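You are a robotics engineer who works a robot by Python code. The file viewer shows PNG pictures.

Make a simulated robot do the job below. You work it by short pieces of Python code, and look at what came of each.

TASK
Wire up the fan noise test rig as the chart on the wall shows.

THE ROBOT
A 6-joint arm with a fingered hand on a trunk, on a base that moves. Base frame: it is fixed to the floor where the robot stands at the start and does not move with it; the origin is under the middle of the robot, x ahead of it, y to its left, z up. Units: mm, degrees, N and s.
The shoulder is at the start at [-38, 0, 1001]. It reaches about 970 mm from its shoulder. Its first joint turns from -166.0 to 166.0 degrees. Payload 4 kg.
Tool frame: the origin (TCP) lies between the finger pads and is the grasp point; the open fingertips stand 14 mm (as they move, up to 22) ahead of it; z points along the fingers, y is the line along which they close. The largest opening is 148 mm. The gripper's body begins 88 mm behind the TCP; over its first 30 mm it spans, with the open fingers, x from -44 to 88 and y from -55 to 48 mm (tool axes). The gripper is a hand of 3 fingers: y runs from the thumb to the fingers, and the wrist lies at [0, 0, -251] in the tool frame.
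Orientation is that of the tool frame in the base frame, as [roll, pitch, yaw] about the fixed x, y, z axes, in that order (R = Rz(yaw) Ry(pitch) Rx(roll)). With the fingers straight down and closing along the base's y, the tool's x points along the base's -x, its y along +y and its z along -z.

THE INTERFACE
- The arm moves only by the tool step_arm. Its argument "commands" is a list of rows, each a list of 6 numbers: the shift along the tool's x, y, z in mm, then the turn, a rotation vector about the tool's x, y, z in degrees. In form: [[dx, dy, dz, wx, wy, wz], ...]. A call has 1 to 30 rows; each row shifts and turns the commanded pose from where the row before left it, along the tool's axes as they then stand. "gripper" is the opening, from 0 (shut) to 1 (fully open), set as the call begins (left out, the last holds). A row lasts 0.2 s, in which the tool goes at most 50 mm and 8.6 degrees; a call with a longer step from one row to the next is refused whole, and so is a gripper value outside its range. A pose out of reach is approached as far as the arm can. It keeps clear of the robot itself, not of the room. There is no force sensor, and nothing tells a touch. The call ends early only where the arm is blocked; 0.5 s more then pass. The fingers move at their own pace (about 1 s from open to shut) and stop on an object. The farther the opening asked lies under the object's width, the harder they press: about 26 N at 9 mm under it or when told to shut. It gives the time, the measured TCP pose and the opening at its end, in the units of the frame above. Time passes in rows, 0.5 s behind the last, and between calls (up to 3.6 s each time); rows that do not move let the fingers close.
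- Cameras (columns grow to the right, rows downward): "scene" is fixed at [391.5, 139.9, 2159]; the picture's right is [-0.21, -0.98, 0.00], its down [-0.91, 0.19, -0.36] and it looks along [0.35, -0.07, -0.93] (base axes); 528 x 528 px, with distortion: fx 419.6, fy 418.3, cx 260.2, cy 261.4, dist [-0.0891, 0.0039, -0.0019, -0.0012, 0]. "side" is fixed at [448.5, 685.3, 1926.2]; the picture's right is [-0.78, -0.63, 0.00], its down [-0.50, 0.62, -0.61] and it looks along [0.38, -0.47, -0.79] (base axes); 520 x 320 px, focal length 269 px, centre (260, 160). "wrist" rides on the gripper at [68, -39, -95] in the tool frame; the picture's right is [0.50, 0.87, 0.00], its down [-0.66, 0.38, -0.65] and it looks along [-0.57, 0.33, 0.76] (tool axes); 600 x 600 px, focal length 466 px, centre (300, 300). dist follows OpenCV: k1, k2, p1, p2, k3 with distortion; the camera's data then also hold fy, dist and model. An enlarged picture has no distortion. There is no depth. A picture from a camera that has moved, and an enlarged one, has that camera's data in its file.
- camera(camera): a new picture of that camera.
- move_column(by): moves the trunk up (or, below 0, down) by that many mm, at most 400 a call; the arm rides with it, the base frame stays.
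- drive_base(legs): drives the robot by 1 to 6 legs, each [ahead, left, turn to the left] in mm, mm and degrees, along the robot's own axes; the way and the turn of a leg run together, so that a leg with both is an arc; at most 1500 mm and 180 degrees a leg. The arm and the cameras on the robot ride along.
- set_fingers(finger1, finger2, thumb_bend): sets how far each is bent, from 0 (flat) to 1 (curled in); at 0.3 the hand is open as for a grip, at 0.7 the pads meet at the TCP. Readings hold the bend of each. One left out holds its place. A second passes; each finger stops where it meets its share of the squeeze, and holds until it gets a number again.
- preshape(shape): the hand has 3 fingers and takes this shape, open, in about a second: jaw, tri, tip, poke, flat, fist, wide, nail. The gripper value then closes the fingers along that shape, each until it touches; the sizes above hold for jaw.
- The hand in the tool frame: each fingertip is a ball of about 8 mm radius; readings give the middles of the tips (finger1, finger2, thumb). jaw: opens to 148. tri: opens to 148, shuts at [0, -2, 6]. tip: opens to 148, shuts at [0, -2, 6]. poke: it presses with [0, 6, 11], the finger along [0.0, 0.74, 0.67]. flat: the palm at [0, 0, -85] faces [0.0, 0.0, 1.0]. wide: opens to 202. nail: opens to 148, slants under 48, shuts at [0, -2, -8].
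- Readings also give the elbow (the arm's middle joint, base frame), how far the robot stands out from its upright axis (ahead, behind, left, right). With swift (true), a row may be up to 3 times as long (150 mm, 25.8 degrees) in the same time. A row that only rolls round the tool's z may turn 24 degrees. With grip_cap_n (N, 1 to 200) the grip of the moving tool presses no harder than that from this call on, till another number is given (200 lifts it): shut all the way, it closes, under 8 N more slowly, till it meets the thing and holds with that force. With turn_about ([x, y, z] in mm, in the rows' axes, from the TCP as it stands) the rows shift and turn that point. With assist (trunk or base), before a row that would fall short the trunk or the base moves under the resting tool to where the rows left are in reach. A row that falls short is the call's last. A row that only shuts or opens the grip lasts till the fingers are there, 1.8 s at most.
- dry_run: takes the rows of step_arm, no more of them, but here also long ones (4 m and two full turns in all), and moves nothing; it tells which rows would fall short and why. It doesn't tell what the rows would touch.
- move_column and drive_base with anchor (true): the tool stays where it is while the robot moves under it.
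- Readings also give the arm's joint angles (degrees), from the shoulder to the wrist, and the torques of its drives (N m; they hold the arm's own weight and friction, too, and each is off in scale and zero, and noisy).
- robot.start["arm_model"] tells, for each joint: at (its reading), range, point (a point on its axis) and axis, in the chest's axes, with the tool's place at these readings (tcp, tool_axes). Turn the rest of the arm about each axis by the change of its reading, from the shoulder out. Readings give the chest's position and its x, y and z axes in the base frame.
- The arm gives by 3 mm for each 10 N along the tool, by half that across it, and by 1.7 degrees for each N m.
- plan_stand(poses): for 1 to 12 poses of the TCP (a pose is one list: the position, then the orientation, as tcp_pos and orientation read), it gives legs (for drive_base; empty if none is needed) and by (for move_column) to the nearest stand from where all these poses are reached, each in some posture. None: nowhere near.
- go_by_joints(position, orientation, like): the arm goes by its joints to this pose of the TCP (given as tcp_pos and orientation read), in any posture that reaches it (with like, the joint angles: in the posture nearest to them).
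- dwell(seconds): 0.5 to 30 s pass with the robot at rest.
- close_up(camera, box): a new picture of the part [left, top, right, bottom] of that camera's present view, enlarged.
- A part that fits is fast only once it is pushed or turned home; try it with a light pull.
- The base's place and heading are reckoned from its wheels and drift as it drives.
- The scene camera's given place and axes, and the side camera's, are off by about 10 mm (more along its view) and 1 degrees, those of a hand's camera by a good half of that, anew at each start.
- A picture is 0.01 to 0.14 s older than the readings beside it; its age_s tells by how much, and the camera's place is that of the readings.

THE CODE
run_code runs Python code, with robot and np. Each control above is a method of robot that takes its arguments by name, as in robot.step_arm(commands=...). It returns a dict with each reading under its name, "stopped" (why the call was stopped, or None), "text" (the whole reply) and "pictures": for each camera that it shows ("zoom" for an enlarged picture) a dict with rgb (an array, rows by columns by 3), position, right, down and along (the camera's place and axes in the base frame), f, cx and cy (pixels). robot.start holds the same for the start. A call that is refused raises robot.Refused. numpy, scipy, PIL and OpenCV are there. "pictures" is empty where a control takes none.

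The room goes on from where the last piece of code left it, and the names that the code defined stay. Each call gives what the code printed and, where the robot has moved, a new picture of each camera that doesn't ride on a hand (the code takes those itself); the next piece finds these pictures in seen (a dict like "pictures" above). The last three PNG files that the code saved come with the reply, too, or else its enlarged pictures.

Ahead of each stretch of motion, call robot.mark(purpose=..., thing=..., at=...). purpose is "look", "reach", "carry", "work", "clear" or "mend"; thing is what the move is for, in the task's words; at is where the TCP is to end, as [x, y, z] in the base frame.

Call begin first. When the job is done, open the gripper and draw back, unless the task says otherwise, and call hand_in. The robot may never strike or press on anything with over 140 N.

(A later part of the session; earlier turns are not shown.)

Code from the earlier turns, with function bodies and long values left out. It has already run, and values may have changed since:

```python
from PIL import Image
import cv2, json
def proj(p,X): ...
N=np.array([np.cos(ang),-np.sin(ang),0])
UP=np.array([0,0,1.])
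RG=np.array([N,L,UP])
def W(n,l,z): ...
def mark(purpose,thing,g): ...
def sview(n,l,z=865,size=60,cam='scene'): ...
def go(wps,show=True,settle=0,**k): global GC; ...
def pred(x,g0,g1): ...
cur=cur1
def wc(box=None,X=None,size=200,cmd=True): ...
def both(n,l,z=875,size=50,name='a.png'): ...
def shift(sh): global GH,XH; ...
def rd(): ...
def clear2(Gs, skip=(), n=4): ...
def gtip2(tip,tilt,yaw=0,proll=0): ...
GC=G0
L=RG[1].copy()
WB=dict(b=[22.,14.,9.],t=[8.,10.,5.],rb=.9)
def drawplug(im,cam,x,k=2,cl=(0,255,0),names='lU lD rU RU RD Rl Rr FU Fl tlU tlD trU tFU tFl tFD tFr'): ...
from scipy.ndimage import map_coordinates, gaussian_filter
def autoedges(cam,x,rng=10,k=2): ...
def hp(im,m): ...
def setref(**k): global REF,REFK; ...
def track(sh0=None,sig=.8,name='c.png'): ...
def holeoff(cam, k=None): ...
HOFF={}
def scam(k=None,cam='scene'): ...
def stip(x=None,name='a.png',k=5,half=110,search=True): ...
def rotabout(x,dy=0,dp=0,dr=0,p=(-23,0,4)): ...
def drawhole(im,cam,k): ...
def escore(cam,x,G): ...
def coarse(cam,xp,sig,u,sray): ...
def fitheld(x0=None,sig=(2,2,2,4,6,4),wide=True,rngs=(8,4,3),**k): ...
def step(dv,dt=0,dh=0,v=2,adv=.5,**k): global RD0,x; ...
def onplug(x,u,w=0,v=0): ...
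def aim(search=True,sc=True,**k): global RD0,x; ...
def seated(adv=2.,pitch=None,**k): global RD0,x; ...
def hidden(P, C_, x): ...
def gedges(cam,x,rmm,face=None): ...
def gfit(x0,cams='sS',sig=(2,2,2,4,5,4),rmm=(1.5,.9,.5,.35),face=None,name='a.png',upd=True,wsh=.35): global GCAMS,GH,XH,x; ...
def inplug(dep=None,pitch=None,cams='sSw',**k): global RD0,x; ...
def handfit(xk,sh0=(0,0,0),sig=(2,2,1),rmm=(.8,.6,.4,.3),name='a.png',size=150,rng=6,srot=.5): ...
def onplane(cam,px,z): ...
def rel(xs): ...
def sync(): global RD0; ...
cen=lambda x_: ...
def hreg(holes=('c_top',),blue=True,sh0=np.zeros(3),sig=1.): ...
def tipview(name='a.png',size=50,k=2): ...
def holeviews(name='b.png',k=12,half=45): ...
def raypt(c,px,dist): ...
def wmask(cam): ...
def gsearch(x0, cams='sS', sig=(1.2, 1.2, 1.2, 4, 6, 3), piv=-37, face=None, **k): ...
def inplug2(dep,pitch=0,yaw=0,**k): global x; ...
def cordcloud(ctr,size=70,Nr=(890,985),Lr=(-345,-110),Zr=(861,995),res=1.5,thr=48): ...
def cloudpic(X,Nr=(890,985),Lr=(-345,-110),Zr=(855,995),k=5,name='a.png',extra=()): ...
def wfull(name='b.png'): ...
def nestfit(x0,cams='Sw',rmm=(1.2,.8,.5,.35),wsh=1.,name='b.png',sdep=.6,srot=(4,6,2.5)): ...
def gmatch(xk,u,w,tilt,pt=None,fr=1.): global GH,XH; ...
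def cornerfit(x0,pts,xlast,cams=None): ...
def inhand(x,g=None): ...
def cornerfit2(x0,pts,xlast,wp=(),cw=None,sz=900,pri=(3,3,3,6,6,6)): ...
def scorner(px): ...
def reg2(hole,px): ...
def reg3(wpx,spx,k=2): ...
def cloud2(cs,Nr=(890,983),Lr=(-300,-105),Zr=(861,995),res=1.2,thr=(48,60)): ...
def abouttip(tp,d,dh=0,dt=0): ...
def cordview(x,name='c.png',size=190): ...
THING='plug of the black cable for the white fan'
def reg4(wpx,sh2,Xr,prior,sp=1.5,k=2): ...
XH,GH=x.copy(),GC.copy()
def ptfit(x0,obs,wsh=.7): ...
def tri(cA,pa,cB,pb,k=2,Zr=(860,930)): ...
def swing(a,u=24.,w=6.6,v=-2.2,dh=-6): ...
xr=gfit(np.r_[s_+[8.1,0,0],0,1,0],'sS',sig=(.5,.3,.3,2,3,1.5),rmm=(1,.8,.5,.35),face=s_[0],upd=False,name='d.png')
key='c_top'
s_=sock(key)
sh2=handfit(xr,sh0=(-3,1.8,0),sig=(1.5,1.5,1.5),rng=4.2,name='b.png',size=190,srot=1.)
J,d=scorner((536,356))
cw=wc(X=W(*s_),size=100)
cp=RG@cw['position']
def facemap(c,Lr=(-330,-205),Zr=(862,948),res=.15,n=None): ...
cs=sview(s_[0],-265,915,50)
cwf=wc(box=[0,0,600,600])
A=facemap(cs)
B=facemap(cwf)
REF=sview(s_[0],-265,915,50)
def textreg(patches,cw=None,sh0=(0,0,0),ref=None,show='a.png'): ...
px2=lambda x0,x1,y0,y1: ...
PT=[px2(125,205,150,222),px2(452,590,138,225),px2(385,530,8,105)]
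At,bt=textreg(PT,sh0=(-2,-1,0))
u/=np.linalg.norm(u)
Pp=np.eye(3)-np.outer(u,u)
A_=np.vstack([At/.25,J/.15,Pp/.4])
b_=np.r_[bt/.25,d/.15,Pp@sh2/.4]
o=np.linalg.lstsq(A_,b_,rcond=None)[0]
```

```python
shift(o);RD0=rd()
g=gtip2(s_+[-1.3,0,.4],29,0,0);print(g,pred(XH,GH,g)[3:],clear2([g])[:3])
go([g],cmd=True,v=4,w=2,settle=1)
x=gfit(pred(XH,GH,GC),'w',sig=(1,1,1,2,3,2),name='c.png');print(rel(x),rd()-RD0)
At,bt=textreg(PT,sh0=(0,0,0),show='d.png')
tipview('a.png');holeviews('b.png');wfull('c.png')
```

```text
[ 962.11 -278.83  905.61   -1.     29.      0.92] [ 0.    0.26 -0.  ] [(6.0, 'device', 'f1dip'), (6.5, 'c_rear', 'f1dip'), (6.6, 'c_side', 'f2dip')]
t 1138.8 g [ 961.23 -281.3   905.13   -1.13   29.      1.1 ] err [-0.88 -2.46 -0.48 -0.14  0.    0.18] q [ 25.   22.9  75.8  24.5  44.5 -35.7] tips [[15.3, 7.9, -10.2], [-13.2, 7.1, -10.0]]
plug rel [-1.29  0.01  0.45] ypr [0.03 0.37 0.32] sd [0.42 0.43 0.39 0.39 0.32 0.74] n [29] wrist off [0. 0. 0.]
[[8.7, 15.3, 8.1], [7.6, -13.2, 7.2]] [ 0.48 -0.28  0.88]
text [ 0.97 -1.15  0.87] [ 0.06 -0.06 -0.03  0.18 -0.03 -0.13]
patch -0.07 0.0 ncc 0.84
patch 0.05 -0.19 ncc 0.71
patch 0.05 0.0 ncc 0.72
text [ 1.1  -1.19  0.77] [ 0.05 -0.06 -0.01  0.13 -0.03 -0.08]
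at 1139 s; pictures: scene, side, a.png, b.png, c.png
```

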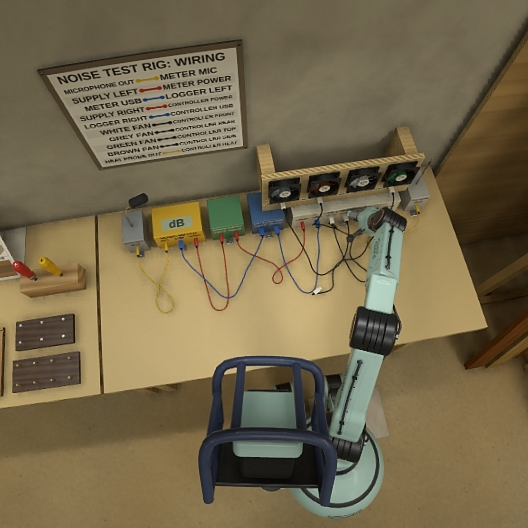

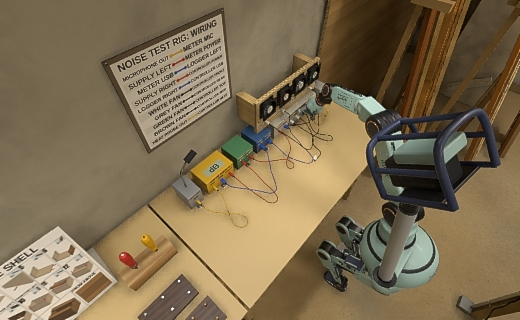

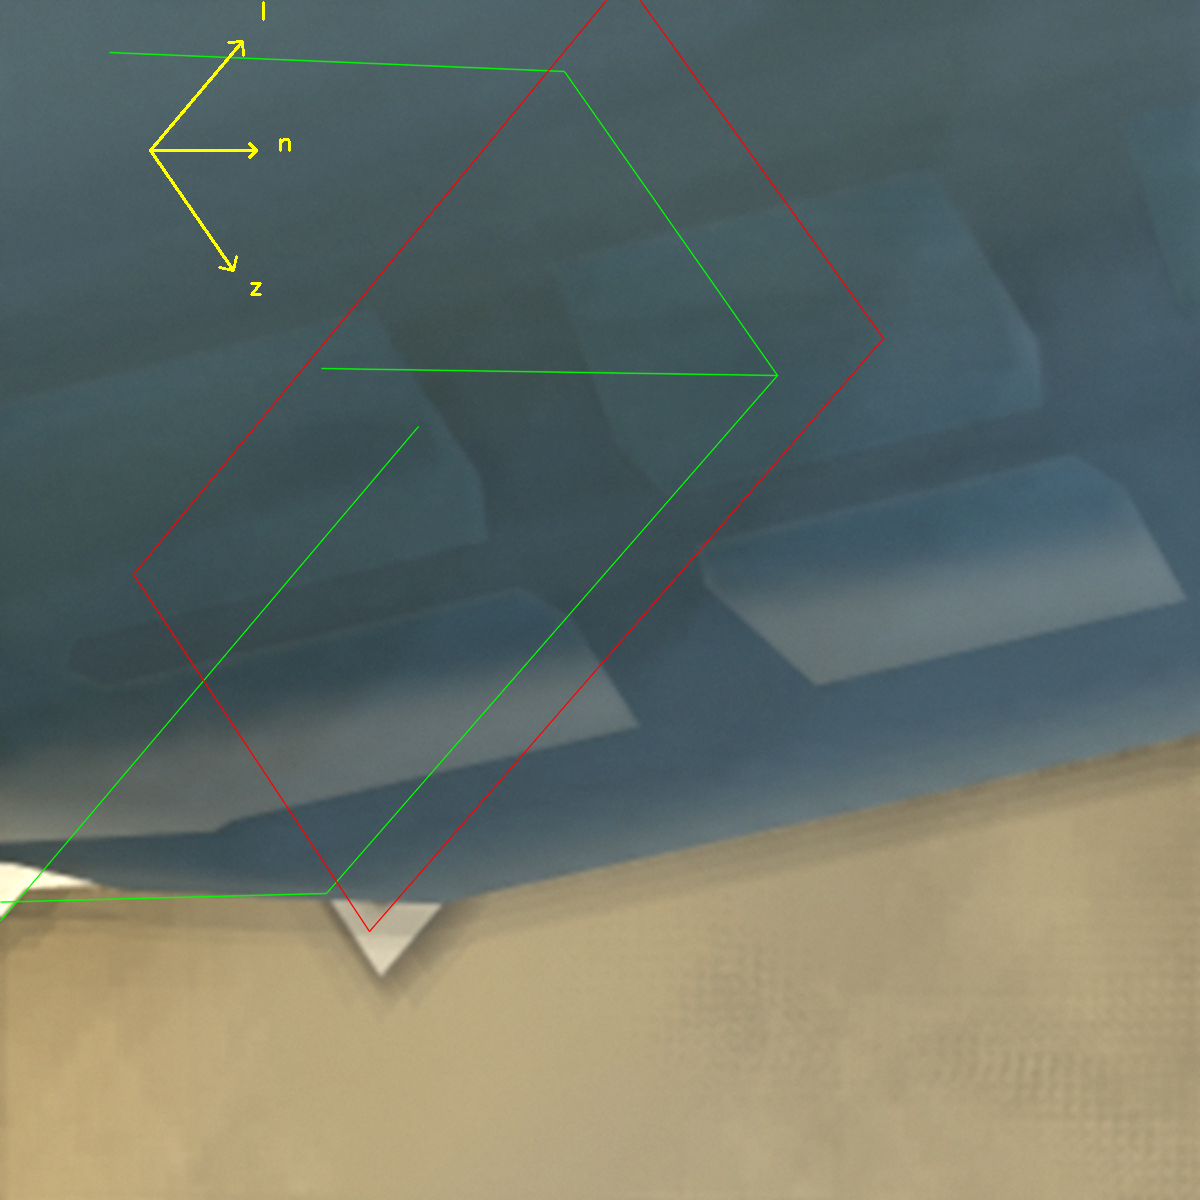

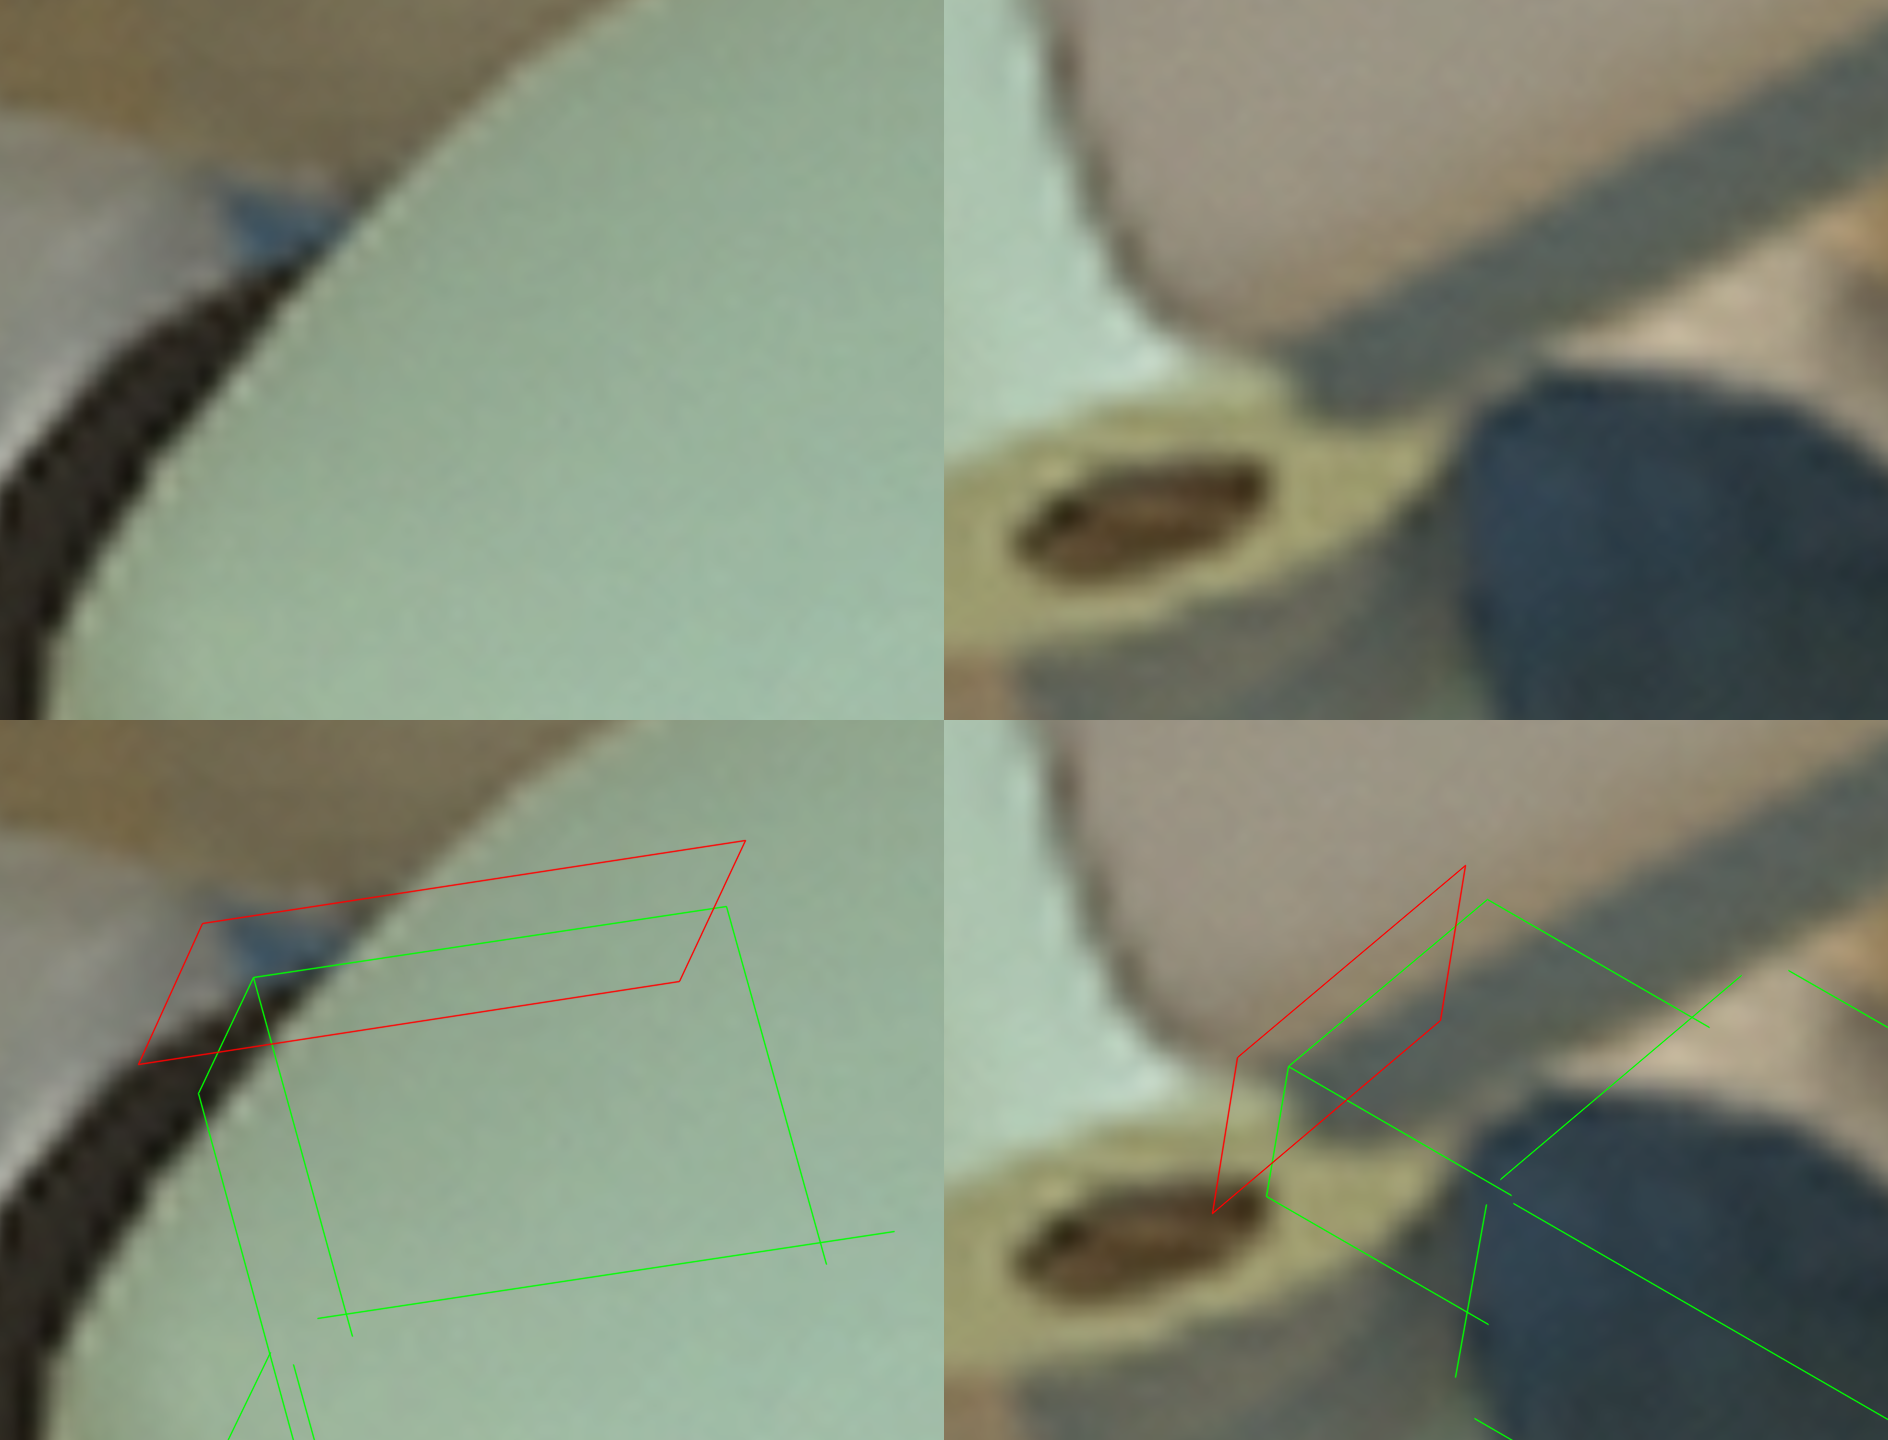

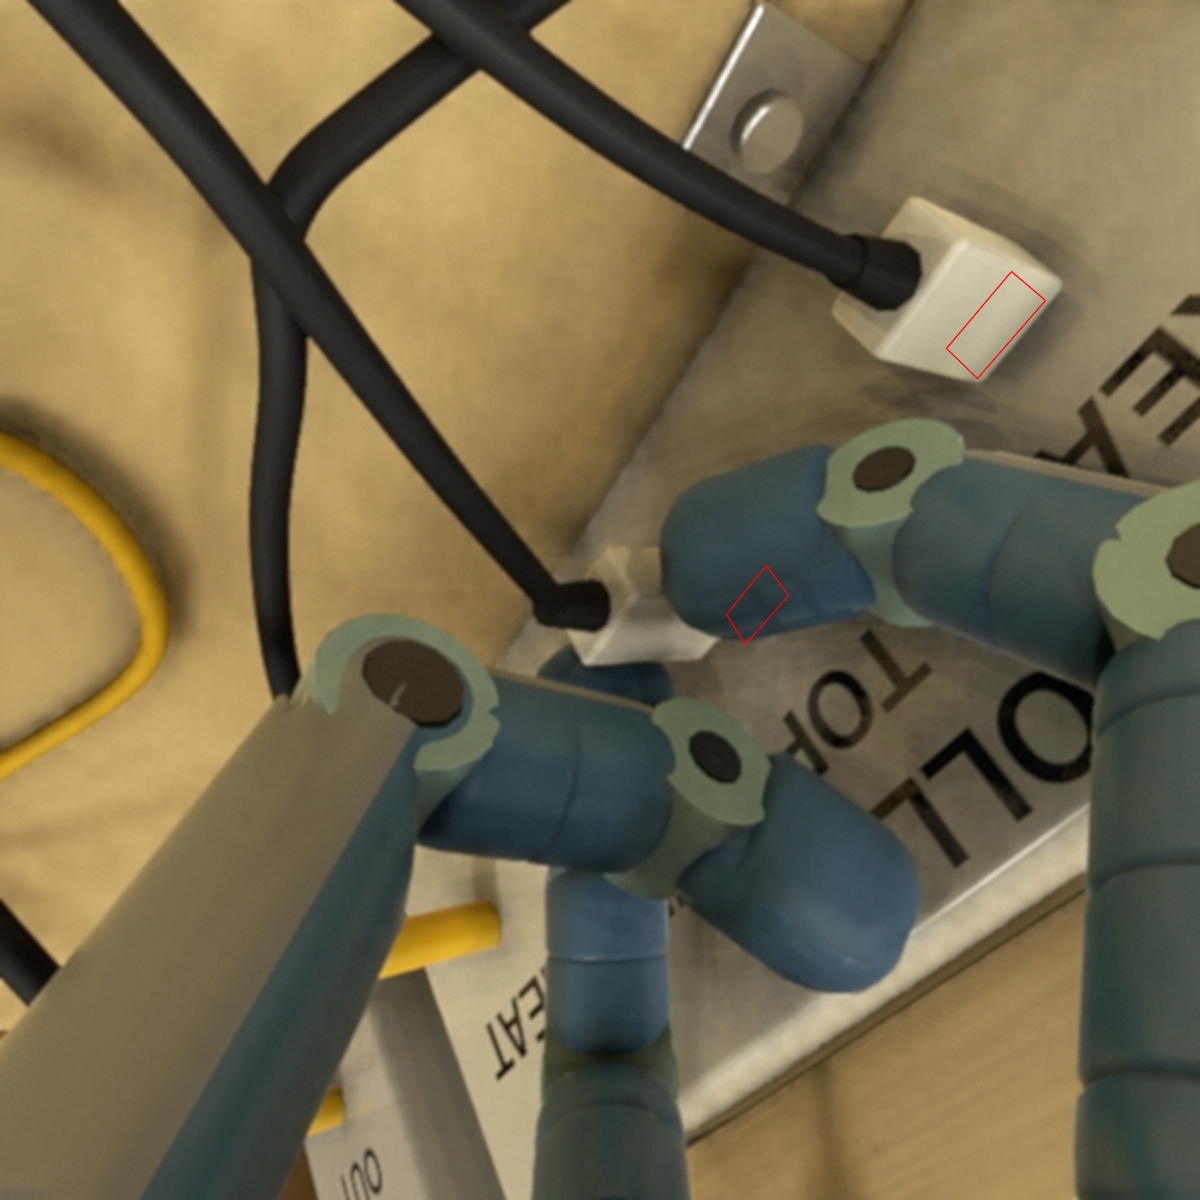

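```python
def sideover(xx,name='b.png',k=9,u=8,cam='side'):
    c_=sview(*onplug(xx,u),14,cam)
    if (key,cam) in HOFF: c_['cx']+=HOFF[key,cam][0];c_['cy']+=HOFF[key,cam][1]
    big=cv2.resize(np.clip(c_['rgb']*1.4,0,255).astype(np.uint8),None,fx=k,fy=k,interpolation=cv2.INTER_CUBIC);raw=big.copy();drawplug(big,c_,xx,k,names='lU lD rU RU Rl Rr RD FU Fl')
    p0=proj(c_,W(*onplug(xx,u)));cx,cy=(p0*k).astype(int);J=np.array([proj(c_,W(*(onplug(xx,u)+d)))-p0 for d in np.eye(3)]).T*k;print('px/mm',J.round(1))
    Image.fromarray(np.hstack([np.pad(im,((600,600),(600,600),(0,0)))[cy+600-400:cy+600+400,cx+600-450:cx+600+450] for im in (raw,big)])).save(name);return J
Js=sideover(x)
sh2=handfit(xr,sh0=(1.2,-1,-.8),sig=(2.5,2.5,2.5),rng=1.8,name='a.png',size=190,srot=1.)
c=wc(X=W(*(s_+[0,-5.5,3])),size=30);Image.fromarray(cv2.resize(np.clip(c['rgb']*1.4,0,255).astype(np.uint8),None,fx=1.5,fy=1.5,interpolation=cv2.INTER_CUBIC)).save('c.png')
```

```text
px/mm [[-21.1 -15.5   3.4]
 [-12.   13.3 -19.4]]
hand shift [-0.56 -0.84  0.58] rot [0.33 1.3  1.06] ray [ 0.84 -0.16 -0.52] n 44
at 1139 s; pictures: b.png, a.png, c.png
```

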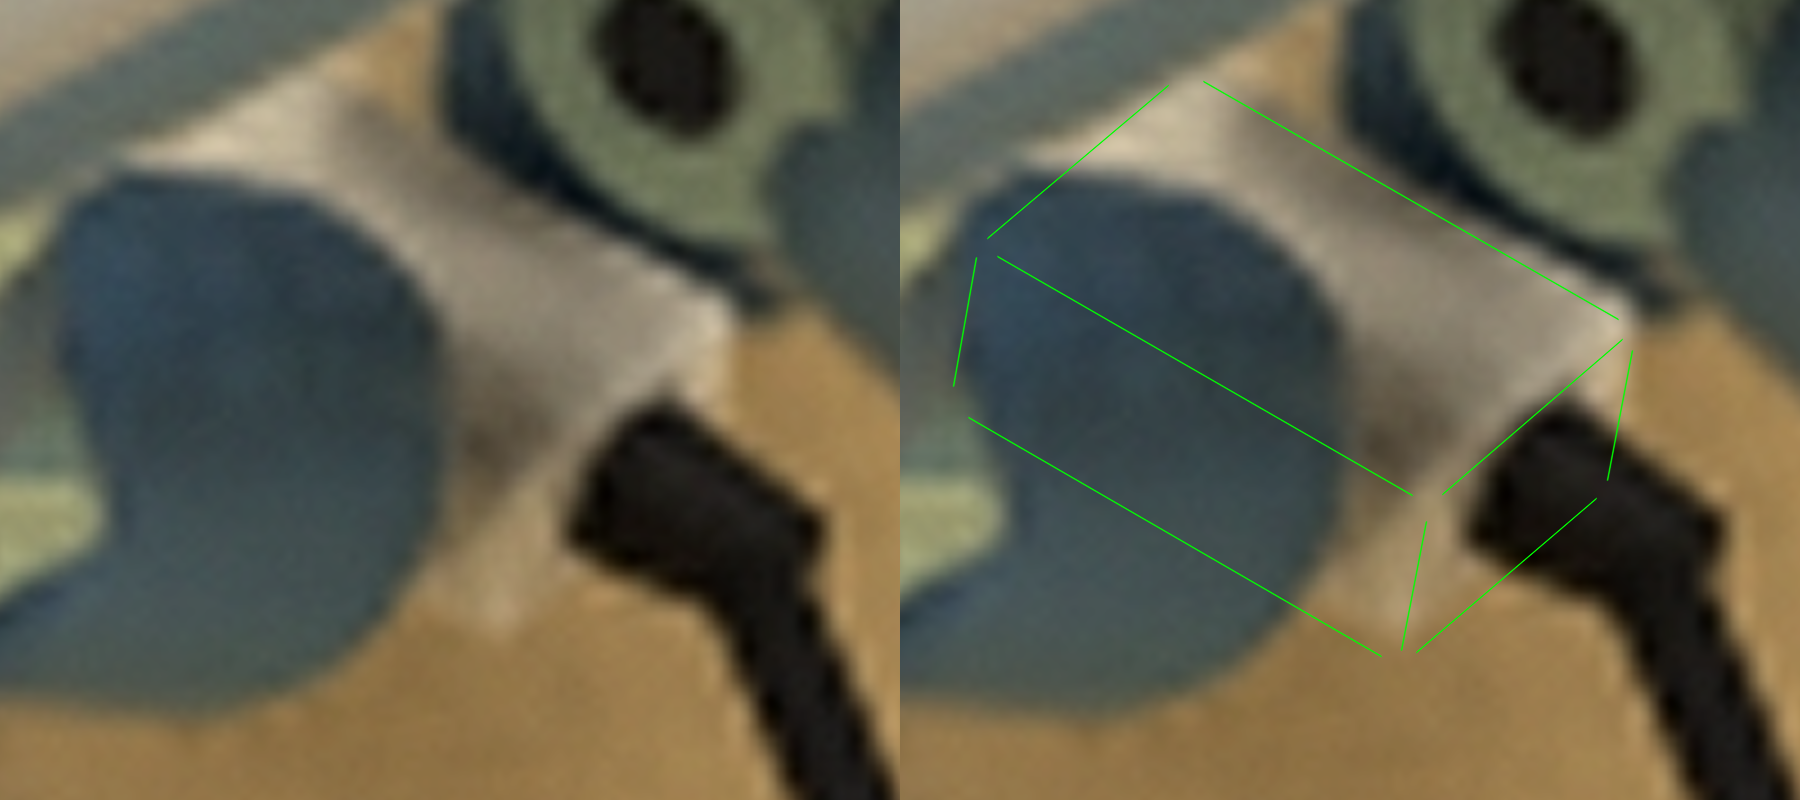

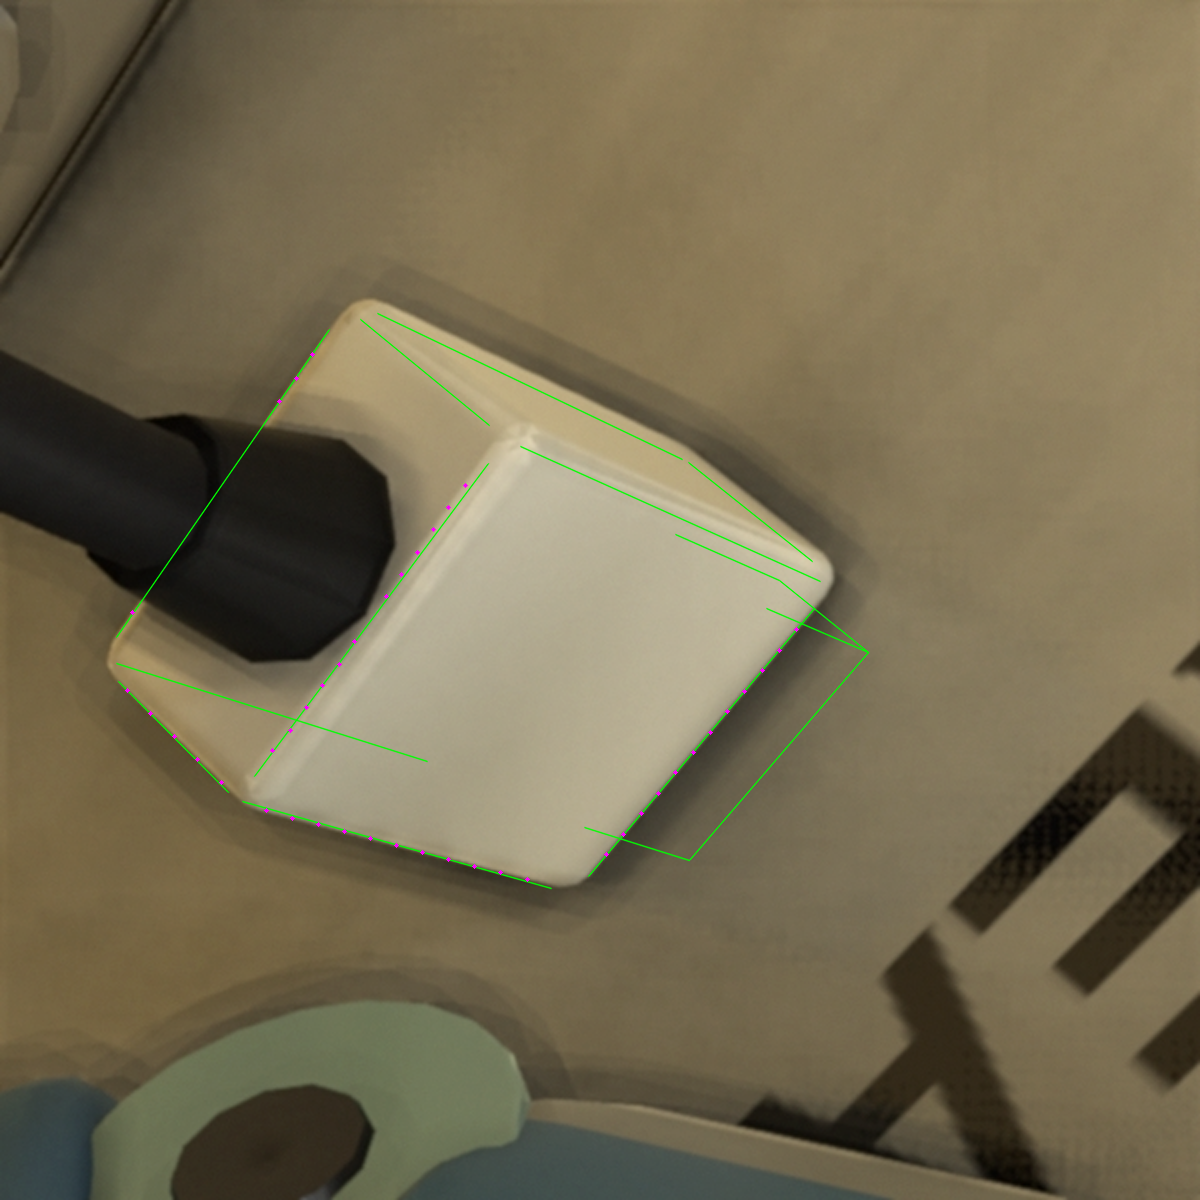

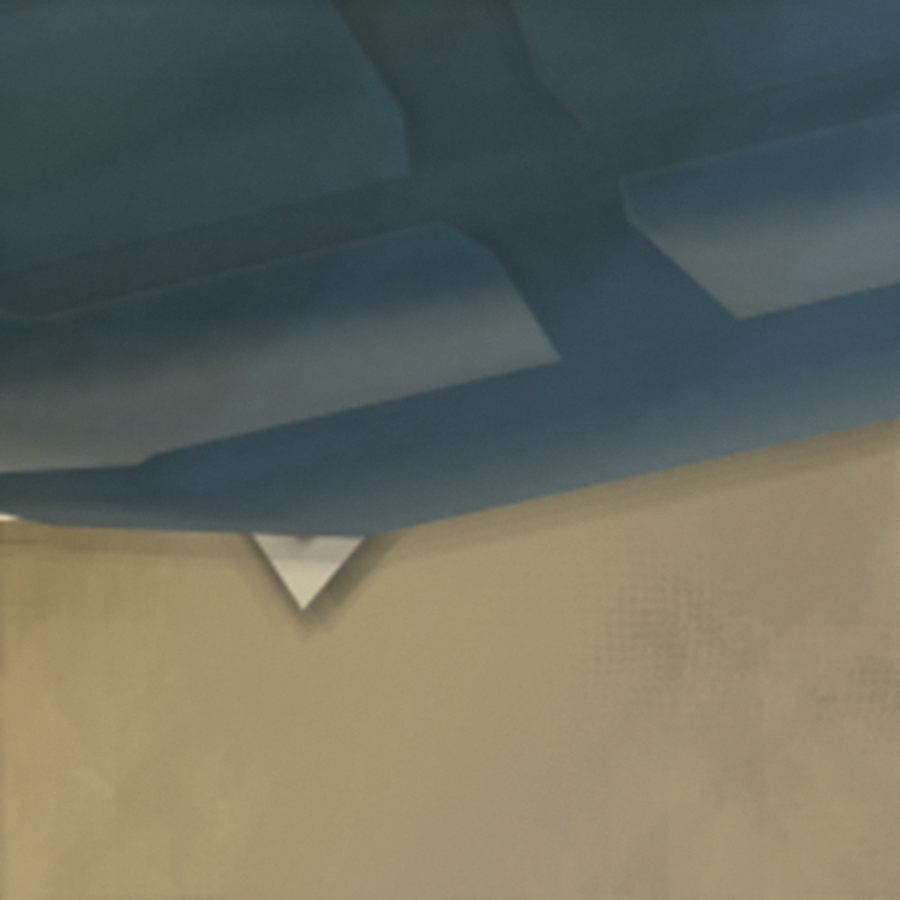

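```python
shift(np.array([1.15,-.93,-.75]));RD0=rd();T0=np.array([1.1,-1.19,.77])-np.array([1.15,-.93,-.75])
PT=[px2(95,170,150,222),px2(392,520,138,225),px2(325,455,8,105)]
A0,b0=textreg(PT,sh0=T0,show='d.png');T0=np.linalg.lstsq(A0,b0,rcond=None)[0]
g=gtip2(s_+[-.9,0,.3],29,0,0);print(g-GC)
go([g],cmd=True,v=4,w=2,settle=1)
x=gfit(pred(XH,GH,GC),'w',sig=(1,1,1,2,3,2),name='c.png',upd=False);print(rel(x),rd()-RD0)
A1,b1=textreg(PT,sh0=T0,show='d.png');print('text diff',np.linalg.lstsq(A1,b1,rcond=None)[0]-T0)
tipview('a.png');sideover(pred(XH,GH,GC),'b.png')
```

```text
text [-0.15 -0.23  1.59] [ 0.03 -0.01  0.    0.07 -0.03 -0.06]
patch -0.03 0.01 ncc 0.9
patch -0.01 -0.07 ncc 0.78
patch 0.03 0.06 ncc 0.81
text [-0.16 -0.23  1.6 ] [ 0.03 -0.01  0.    0.08 -0.03 -0.06]
[-0.76  0.96  0.6  -0.03  0.   -0.32]
t 1139.3 g [ 959.4  -280.58  906.03   -1.13   29.      0.5 ] err [-3.1  -1.79  0.57 -0.1   0.   -0.1 ] q [ 24.8  22.6  76.3  23.8  44.1 -35.4] tips [[14.2, 6.3, -10.4], [-13.2, 7.1, -10.0]]
plug rel [-1.23 -0.01  0.33] ypr [-0.21  0.34 -0.37] sd [0.42 0.43 0.38 0.36 0.31 0.7 ] n [31] wrist off [-0.04  0.01  0.  ]
[[7.5, 14.1, 7.5], [8.0, -13.3, 7.1]] [-1.08 -0.25  0.3 ]
text [-0.28  0.14  0.79] [ 0.06  0.06  0.02  0.05 -0.08 -0.11]
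patch -0.07 -0.07 ncc 0.86
patch -0.02 0.03 ncc 0.8
patch 0.06 0.15 ncc 0.81
text [-0.28  0.13  0.82] [ 0.06  0.11  0.01  0.   -0.07 -0.11]
text diff [-0.12  0.36 -0.78]
px/mm [[-21.1 -15.5   3.4]
 [-12.   13.3 -19.4]]
at 1140 s; pictures: scene, side, d.png, a.png, b.png
```

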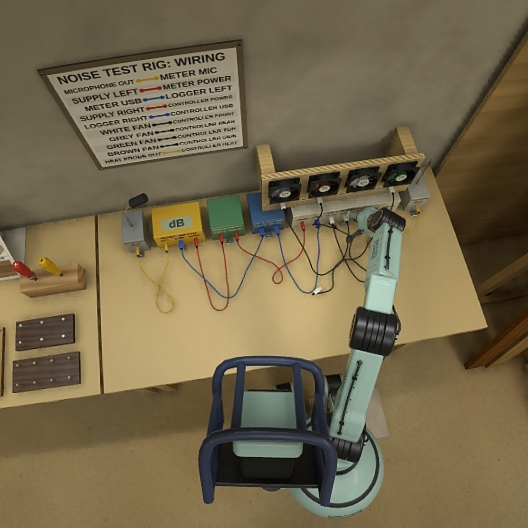

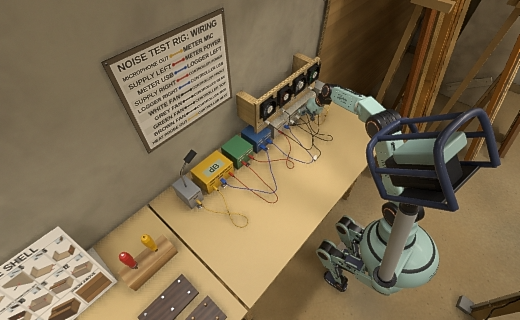

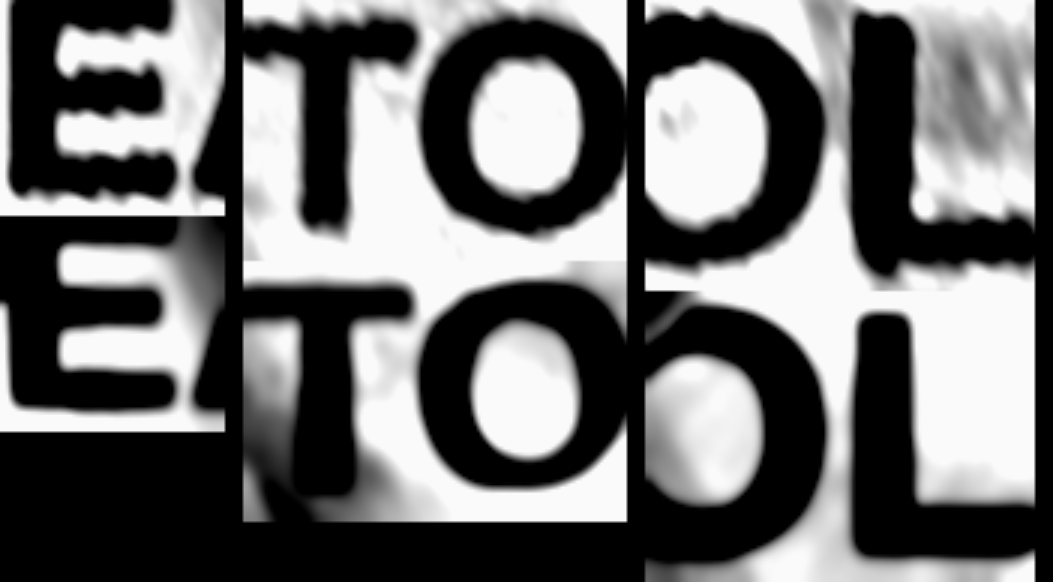

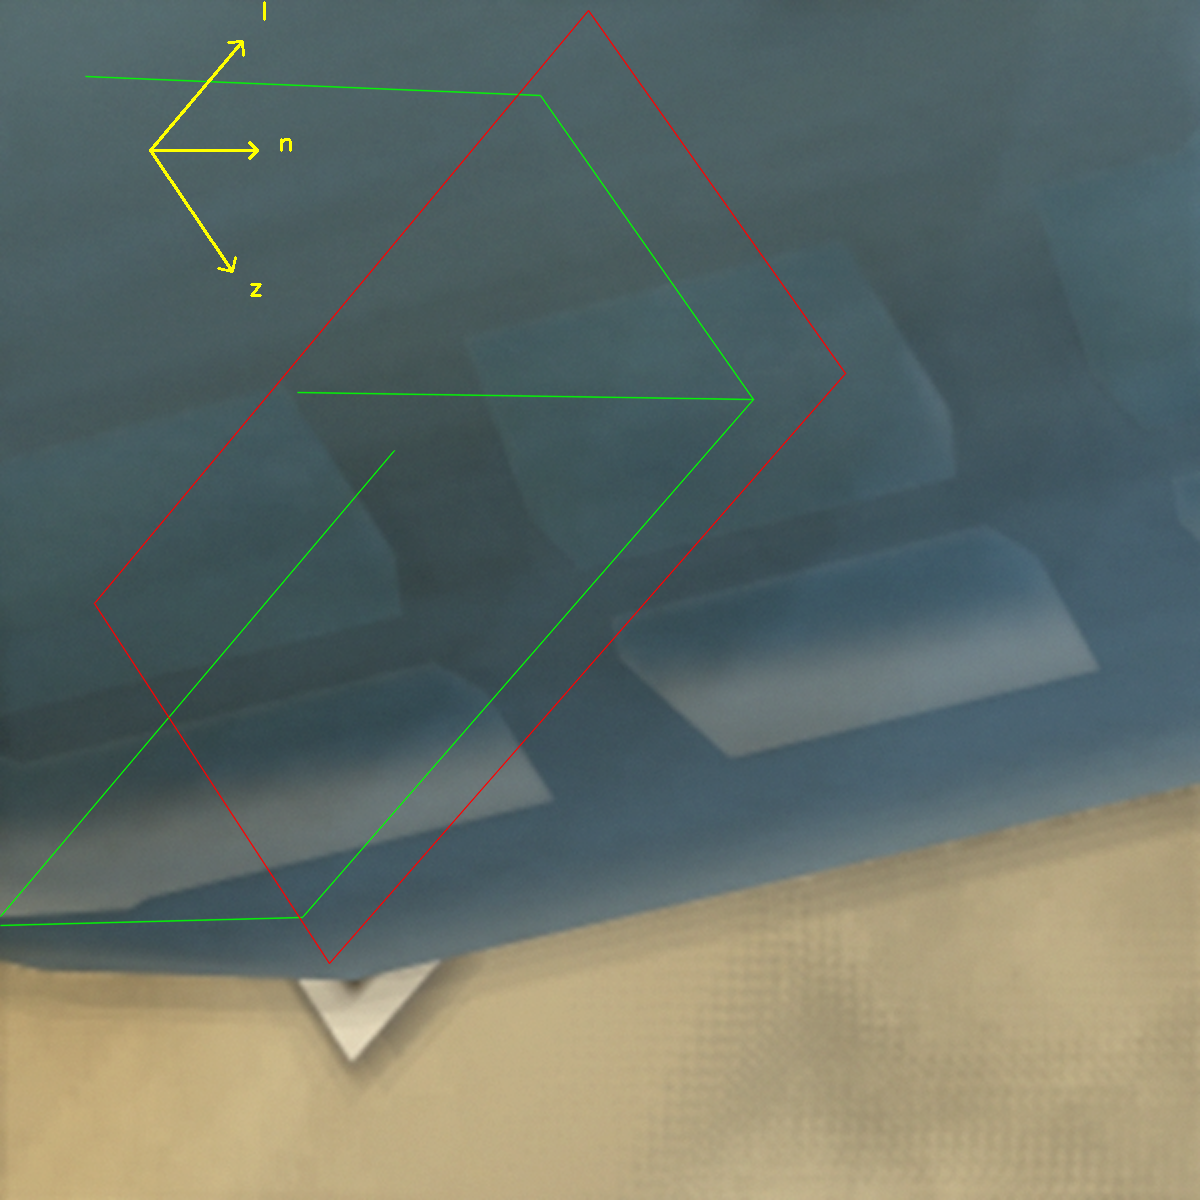

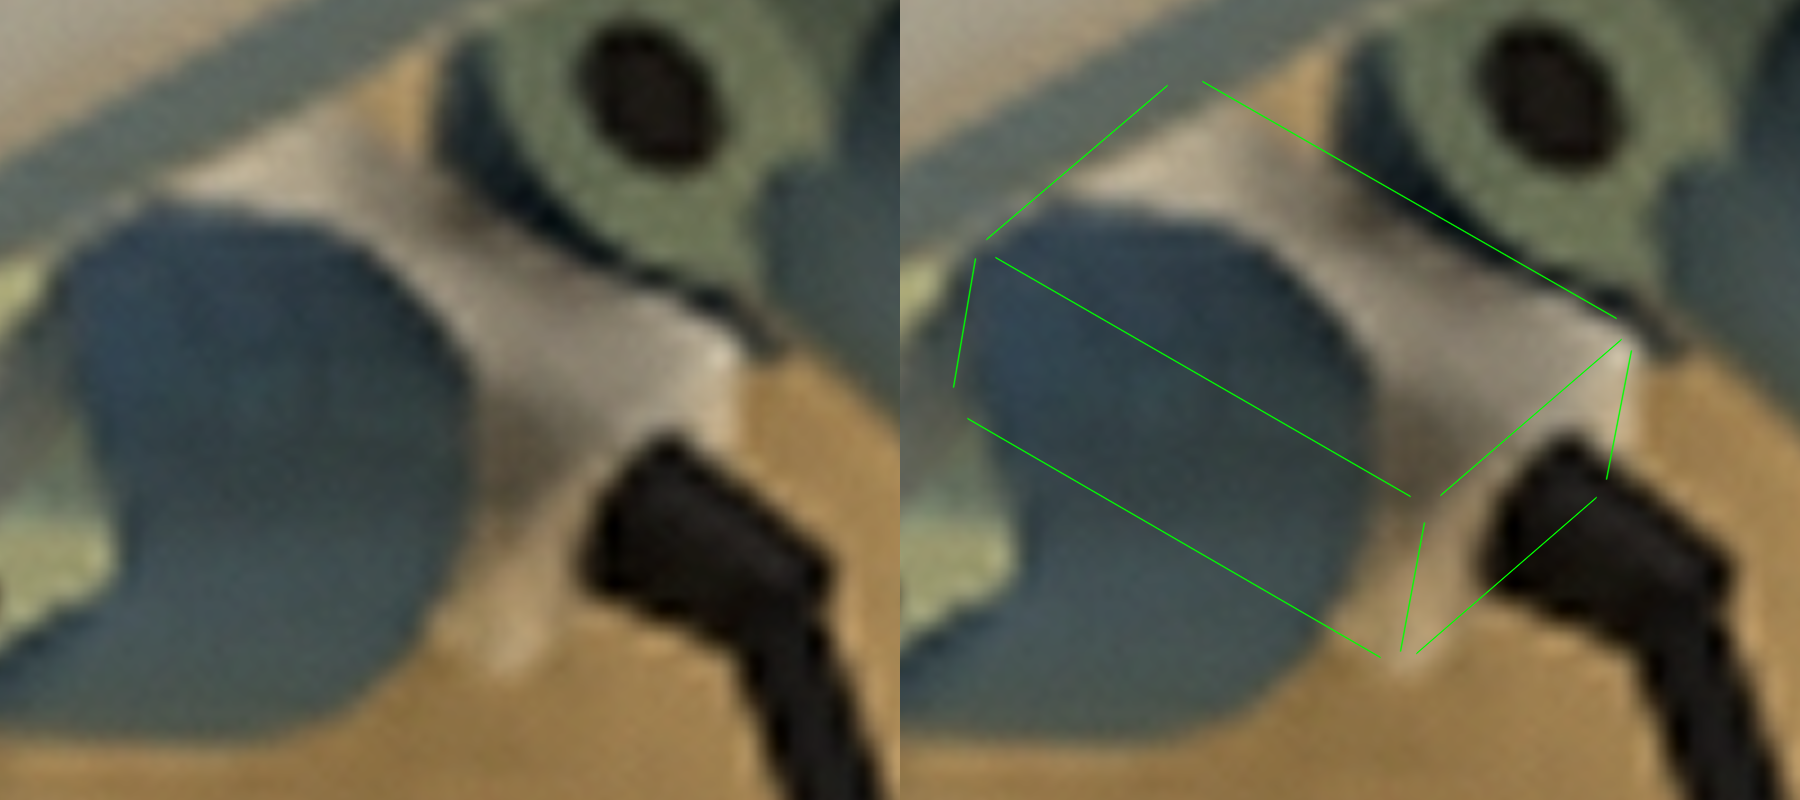

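```python
XH,GH=x.copy(),GC.copy();shift(np.array([-.3,.17,-.4]));RD0=rd()
A0,b0=textreg(PT,sh0=T0,show='d.png');T0=np.linalg.lstsq(A0,b0,rcond=None)[0];print(pred(XH,GH,GC)[:3]-s_)
def meas():
    global x,dT
    x=gfit(pred(XH,GH,GC),'w',sig=(2,1,1,2,3,2),name='c.png',upd=False);print(rel(x),'enc',rd()-RD0,cur['fingertips'][:2])
    A1,b1=textreg(PT,sh0=T0,show='d.png');dT=np.linalg.lstsq(A1,b1,rcond=None)[0]-T0;print('text diff',dT,'tip',x[:3]+dT-s_)
mark('work',THING,GC+[6,0,0,0,0,0])
go([GC+[1.2,-.15,.45,0,0,0],GC+[4.2,-.15,.55,0,0,0]],cmd=True,v=2,w=2,settle=1)
meas();tipview('a.png');sideover(np.r_[x[:3]+dT,x[3:]],'b.png');x=gfit(x,'w',sig=(2,1,1,2,3,2),name='c.png',upd=False)
```

```text
text [ 0.02 -0.04  1.22] [ 0.06  0.1   0.02  0.   -0.07 -0.1 ]
patch -0.06 -0.11 ncc 0.86
patch -0.02 -0.0 ncc 0.81
patch 0.07 0.11 ncc 0.81
text [ 0.   -0.03  1.22] [ 0.06  0.11  0.01  0.   -0.07 -0.11]
[-1.53  0.16 -0.07]
t 1140.4 g [ 964.16 -281.63  905.33   -1.13   29.      0.5 ] err [-2.24 -2.85 -0.28 -0.1   0.   -0.1 ] q [ 24.7  23.3  75.1  23.5  44.6 -34.9] tips [[14.2, 5.6, -11.5], [-12.2, 5.1, -10.9]]
plug rel [0.81 0.26 0.42] ypr [-1.42  1.06 -1.72] sd [0.43 0.43 0.38 0.37 0.27 0.71] n [26] wrist off [-0.04  0.06 -0.03]
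[[8.0, 13.2, 8.8], [8.0, -13.1, 7.0]] enc [ 0.56 -0.9  -1.25] [[14.2, 5.6, -11.5], [-12.2, 5.1, -10.9]]
text [-0.42 -0.67  1.33] [ 0.07  0.13  0.03 -0.   -0.09 -0.13]
patch -0.06 -0.12 ncc 0.88
patch -0.02 0.0 ncc 0.77
patch 0.09 0.14 ncc 0.82
text [-0.44 -0.66  1.34] [ 0.07  0.13  0.02  0.   -0.09 -0.13]
text diff [-0.46 -0.62  0.13] tip [ 0.36 -0.37  0.54]
px/mm [[-21.  -15.5   3.4]
 [-12.   13.3 -19.4]]
plug rel [ 1.3  -0.07  0.22] ypr [-1.15  1.88 -2.25] sd [0.44 0.43 0.39 0.38 0.39 0.79] n [26] wrist off [ 0.01 -0.05 -0.05]
at 1141 s; pictures: scene, side, a.png, b.png, c.png
```

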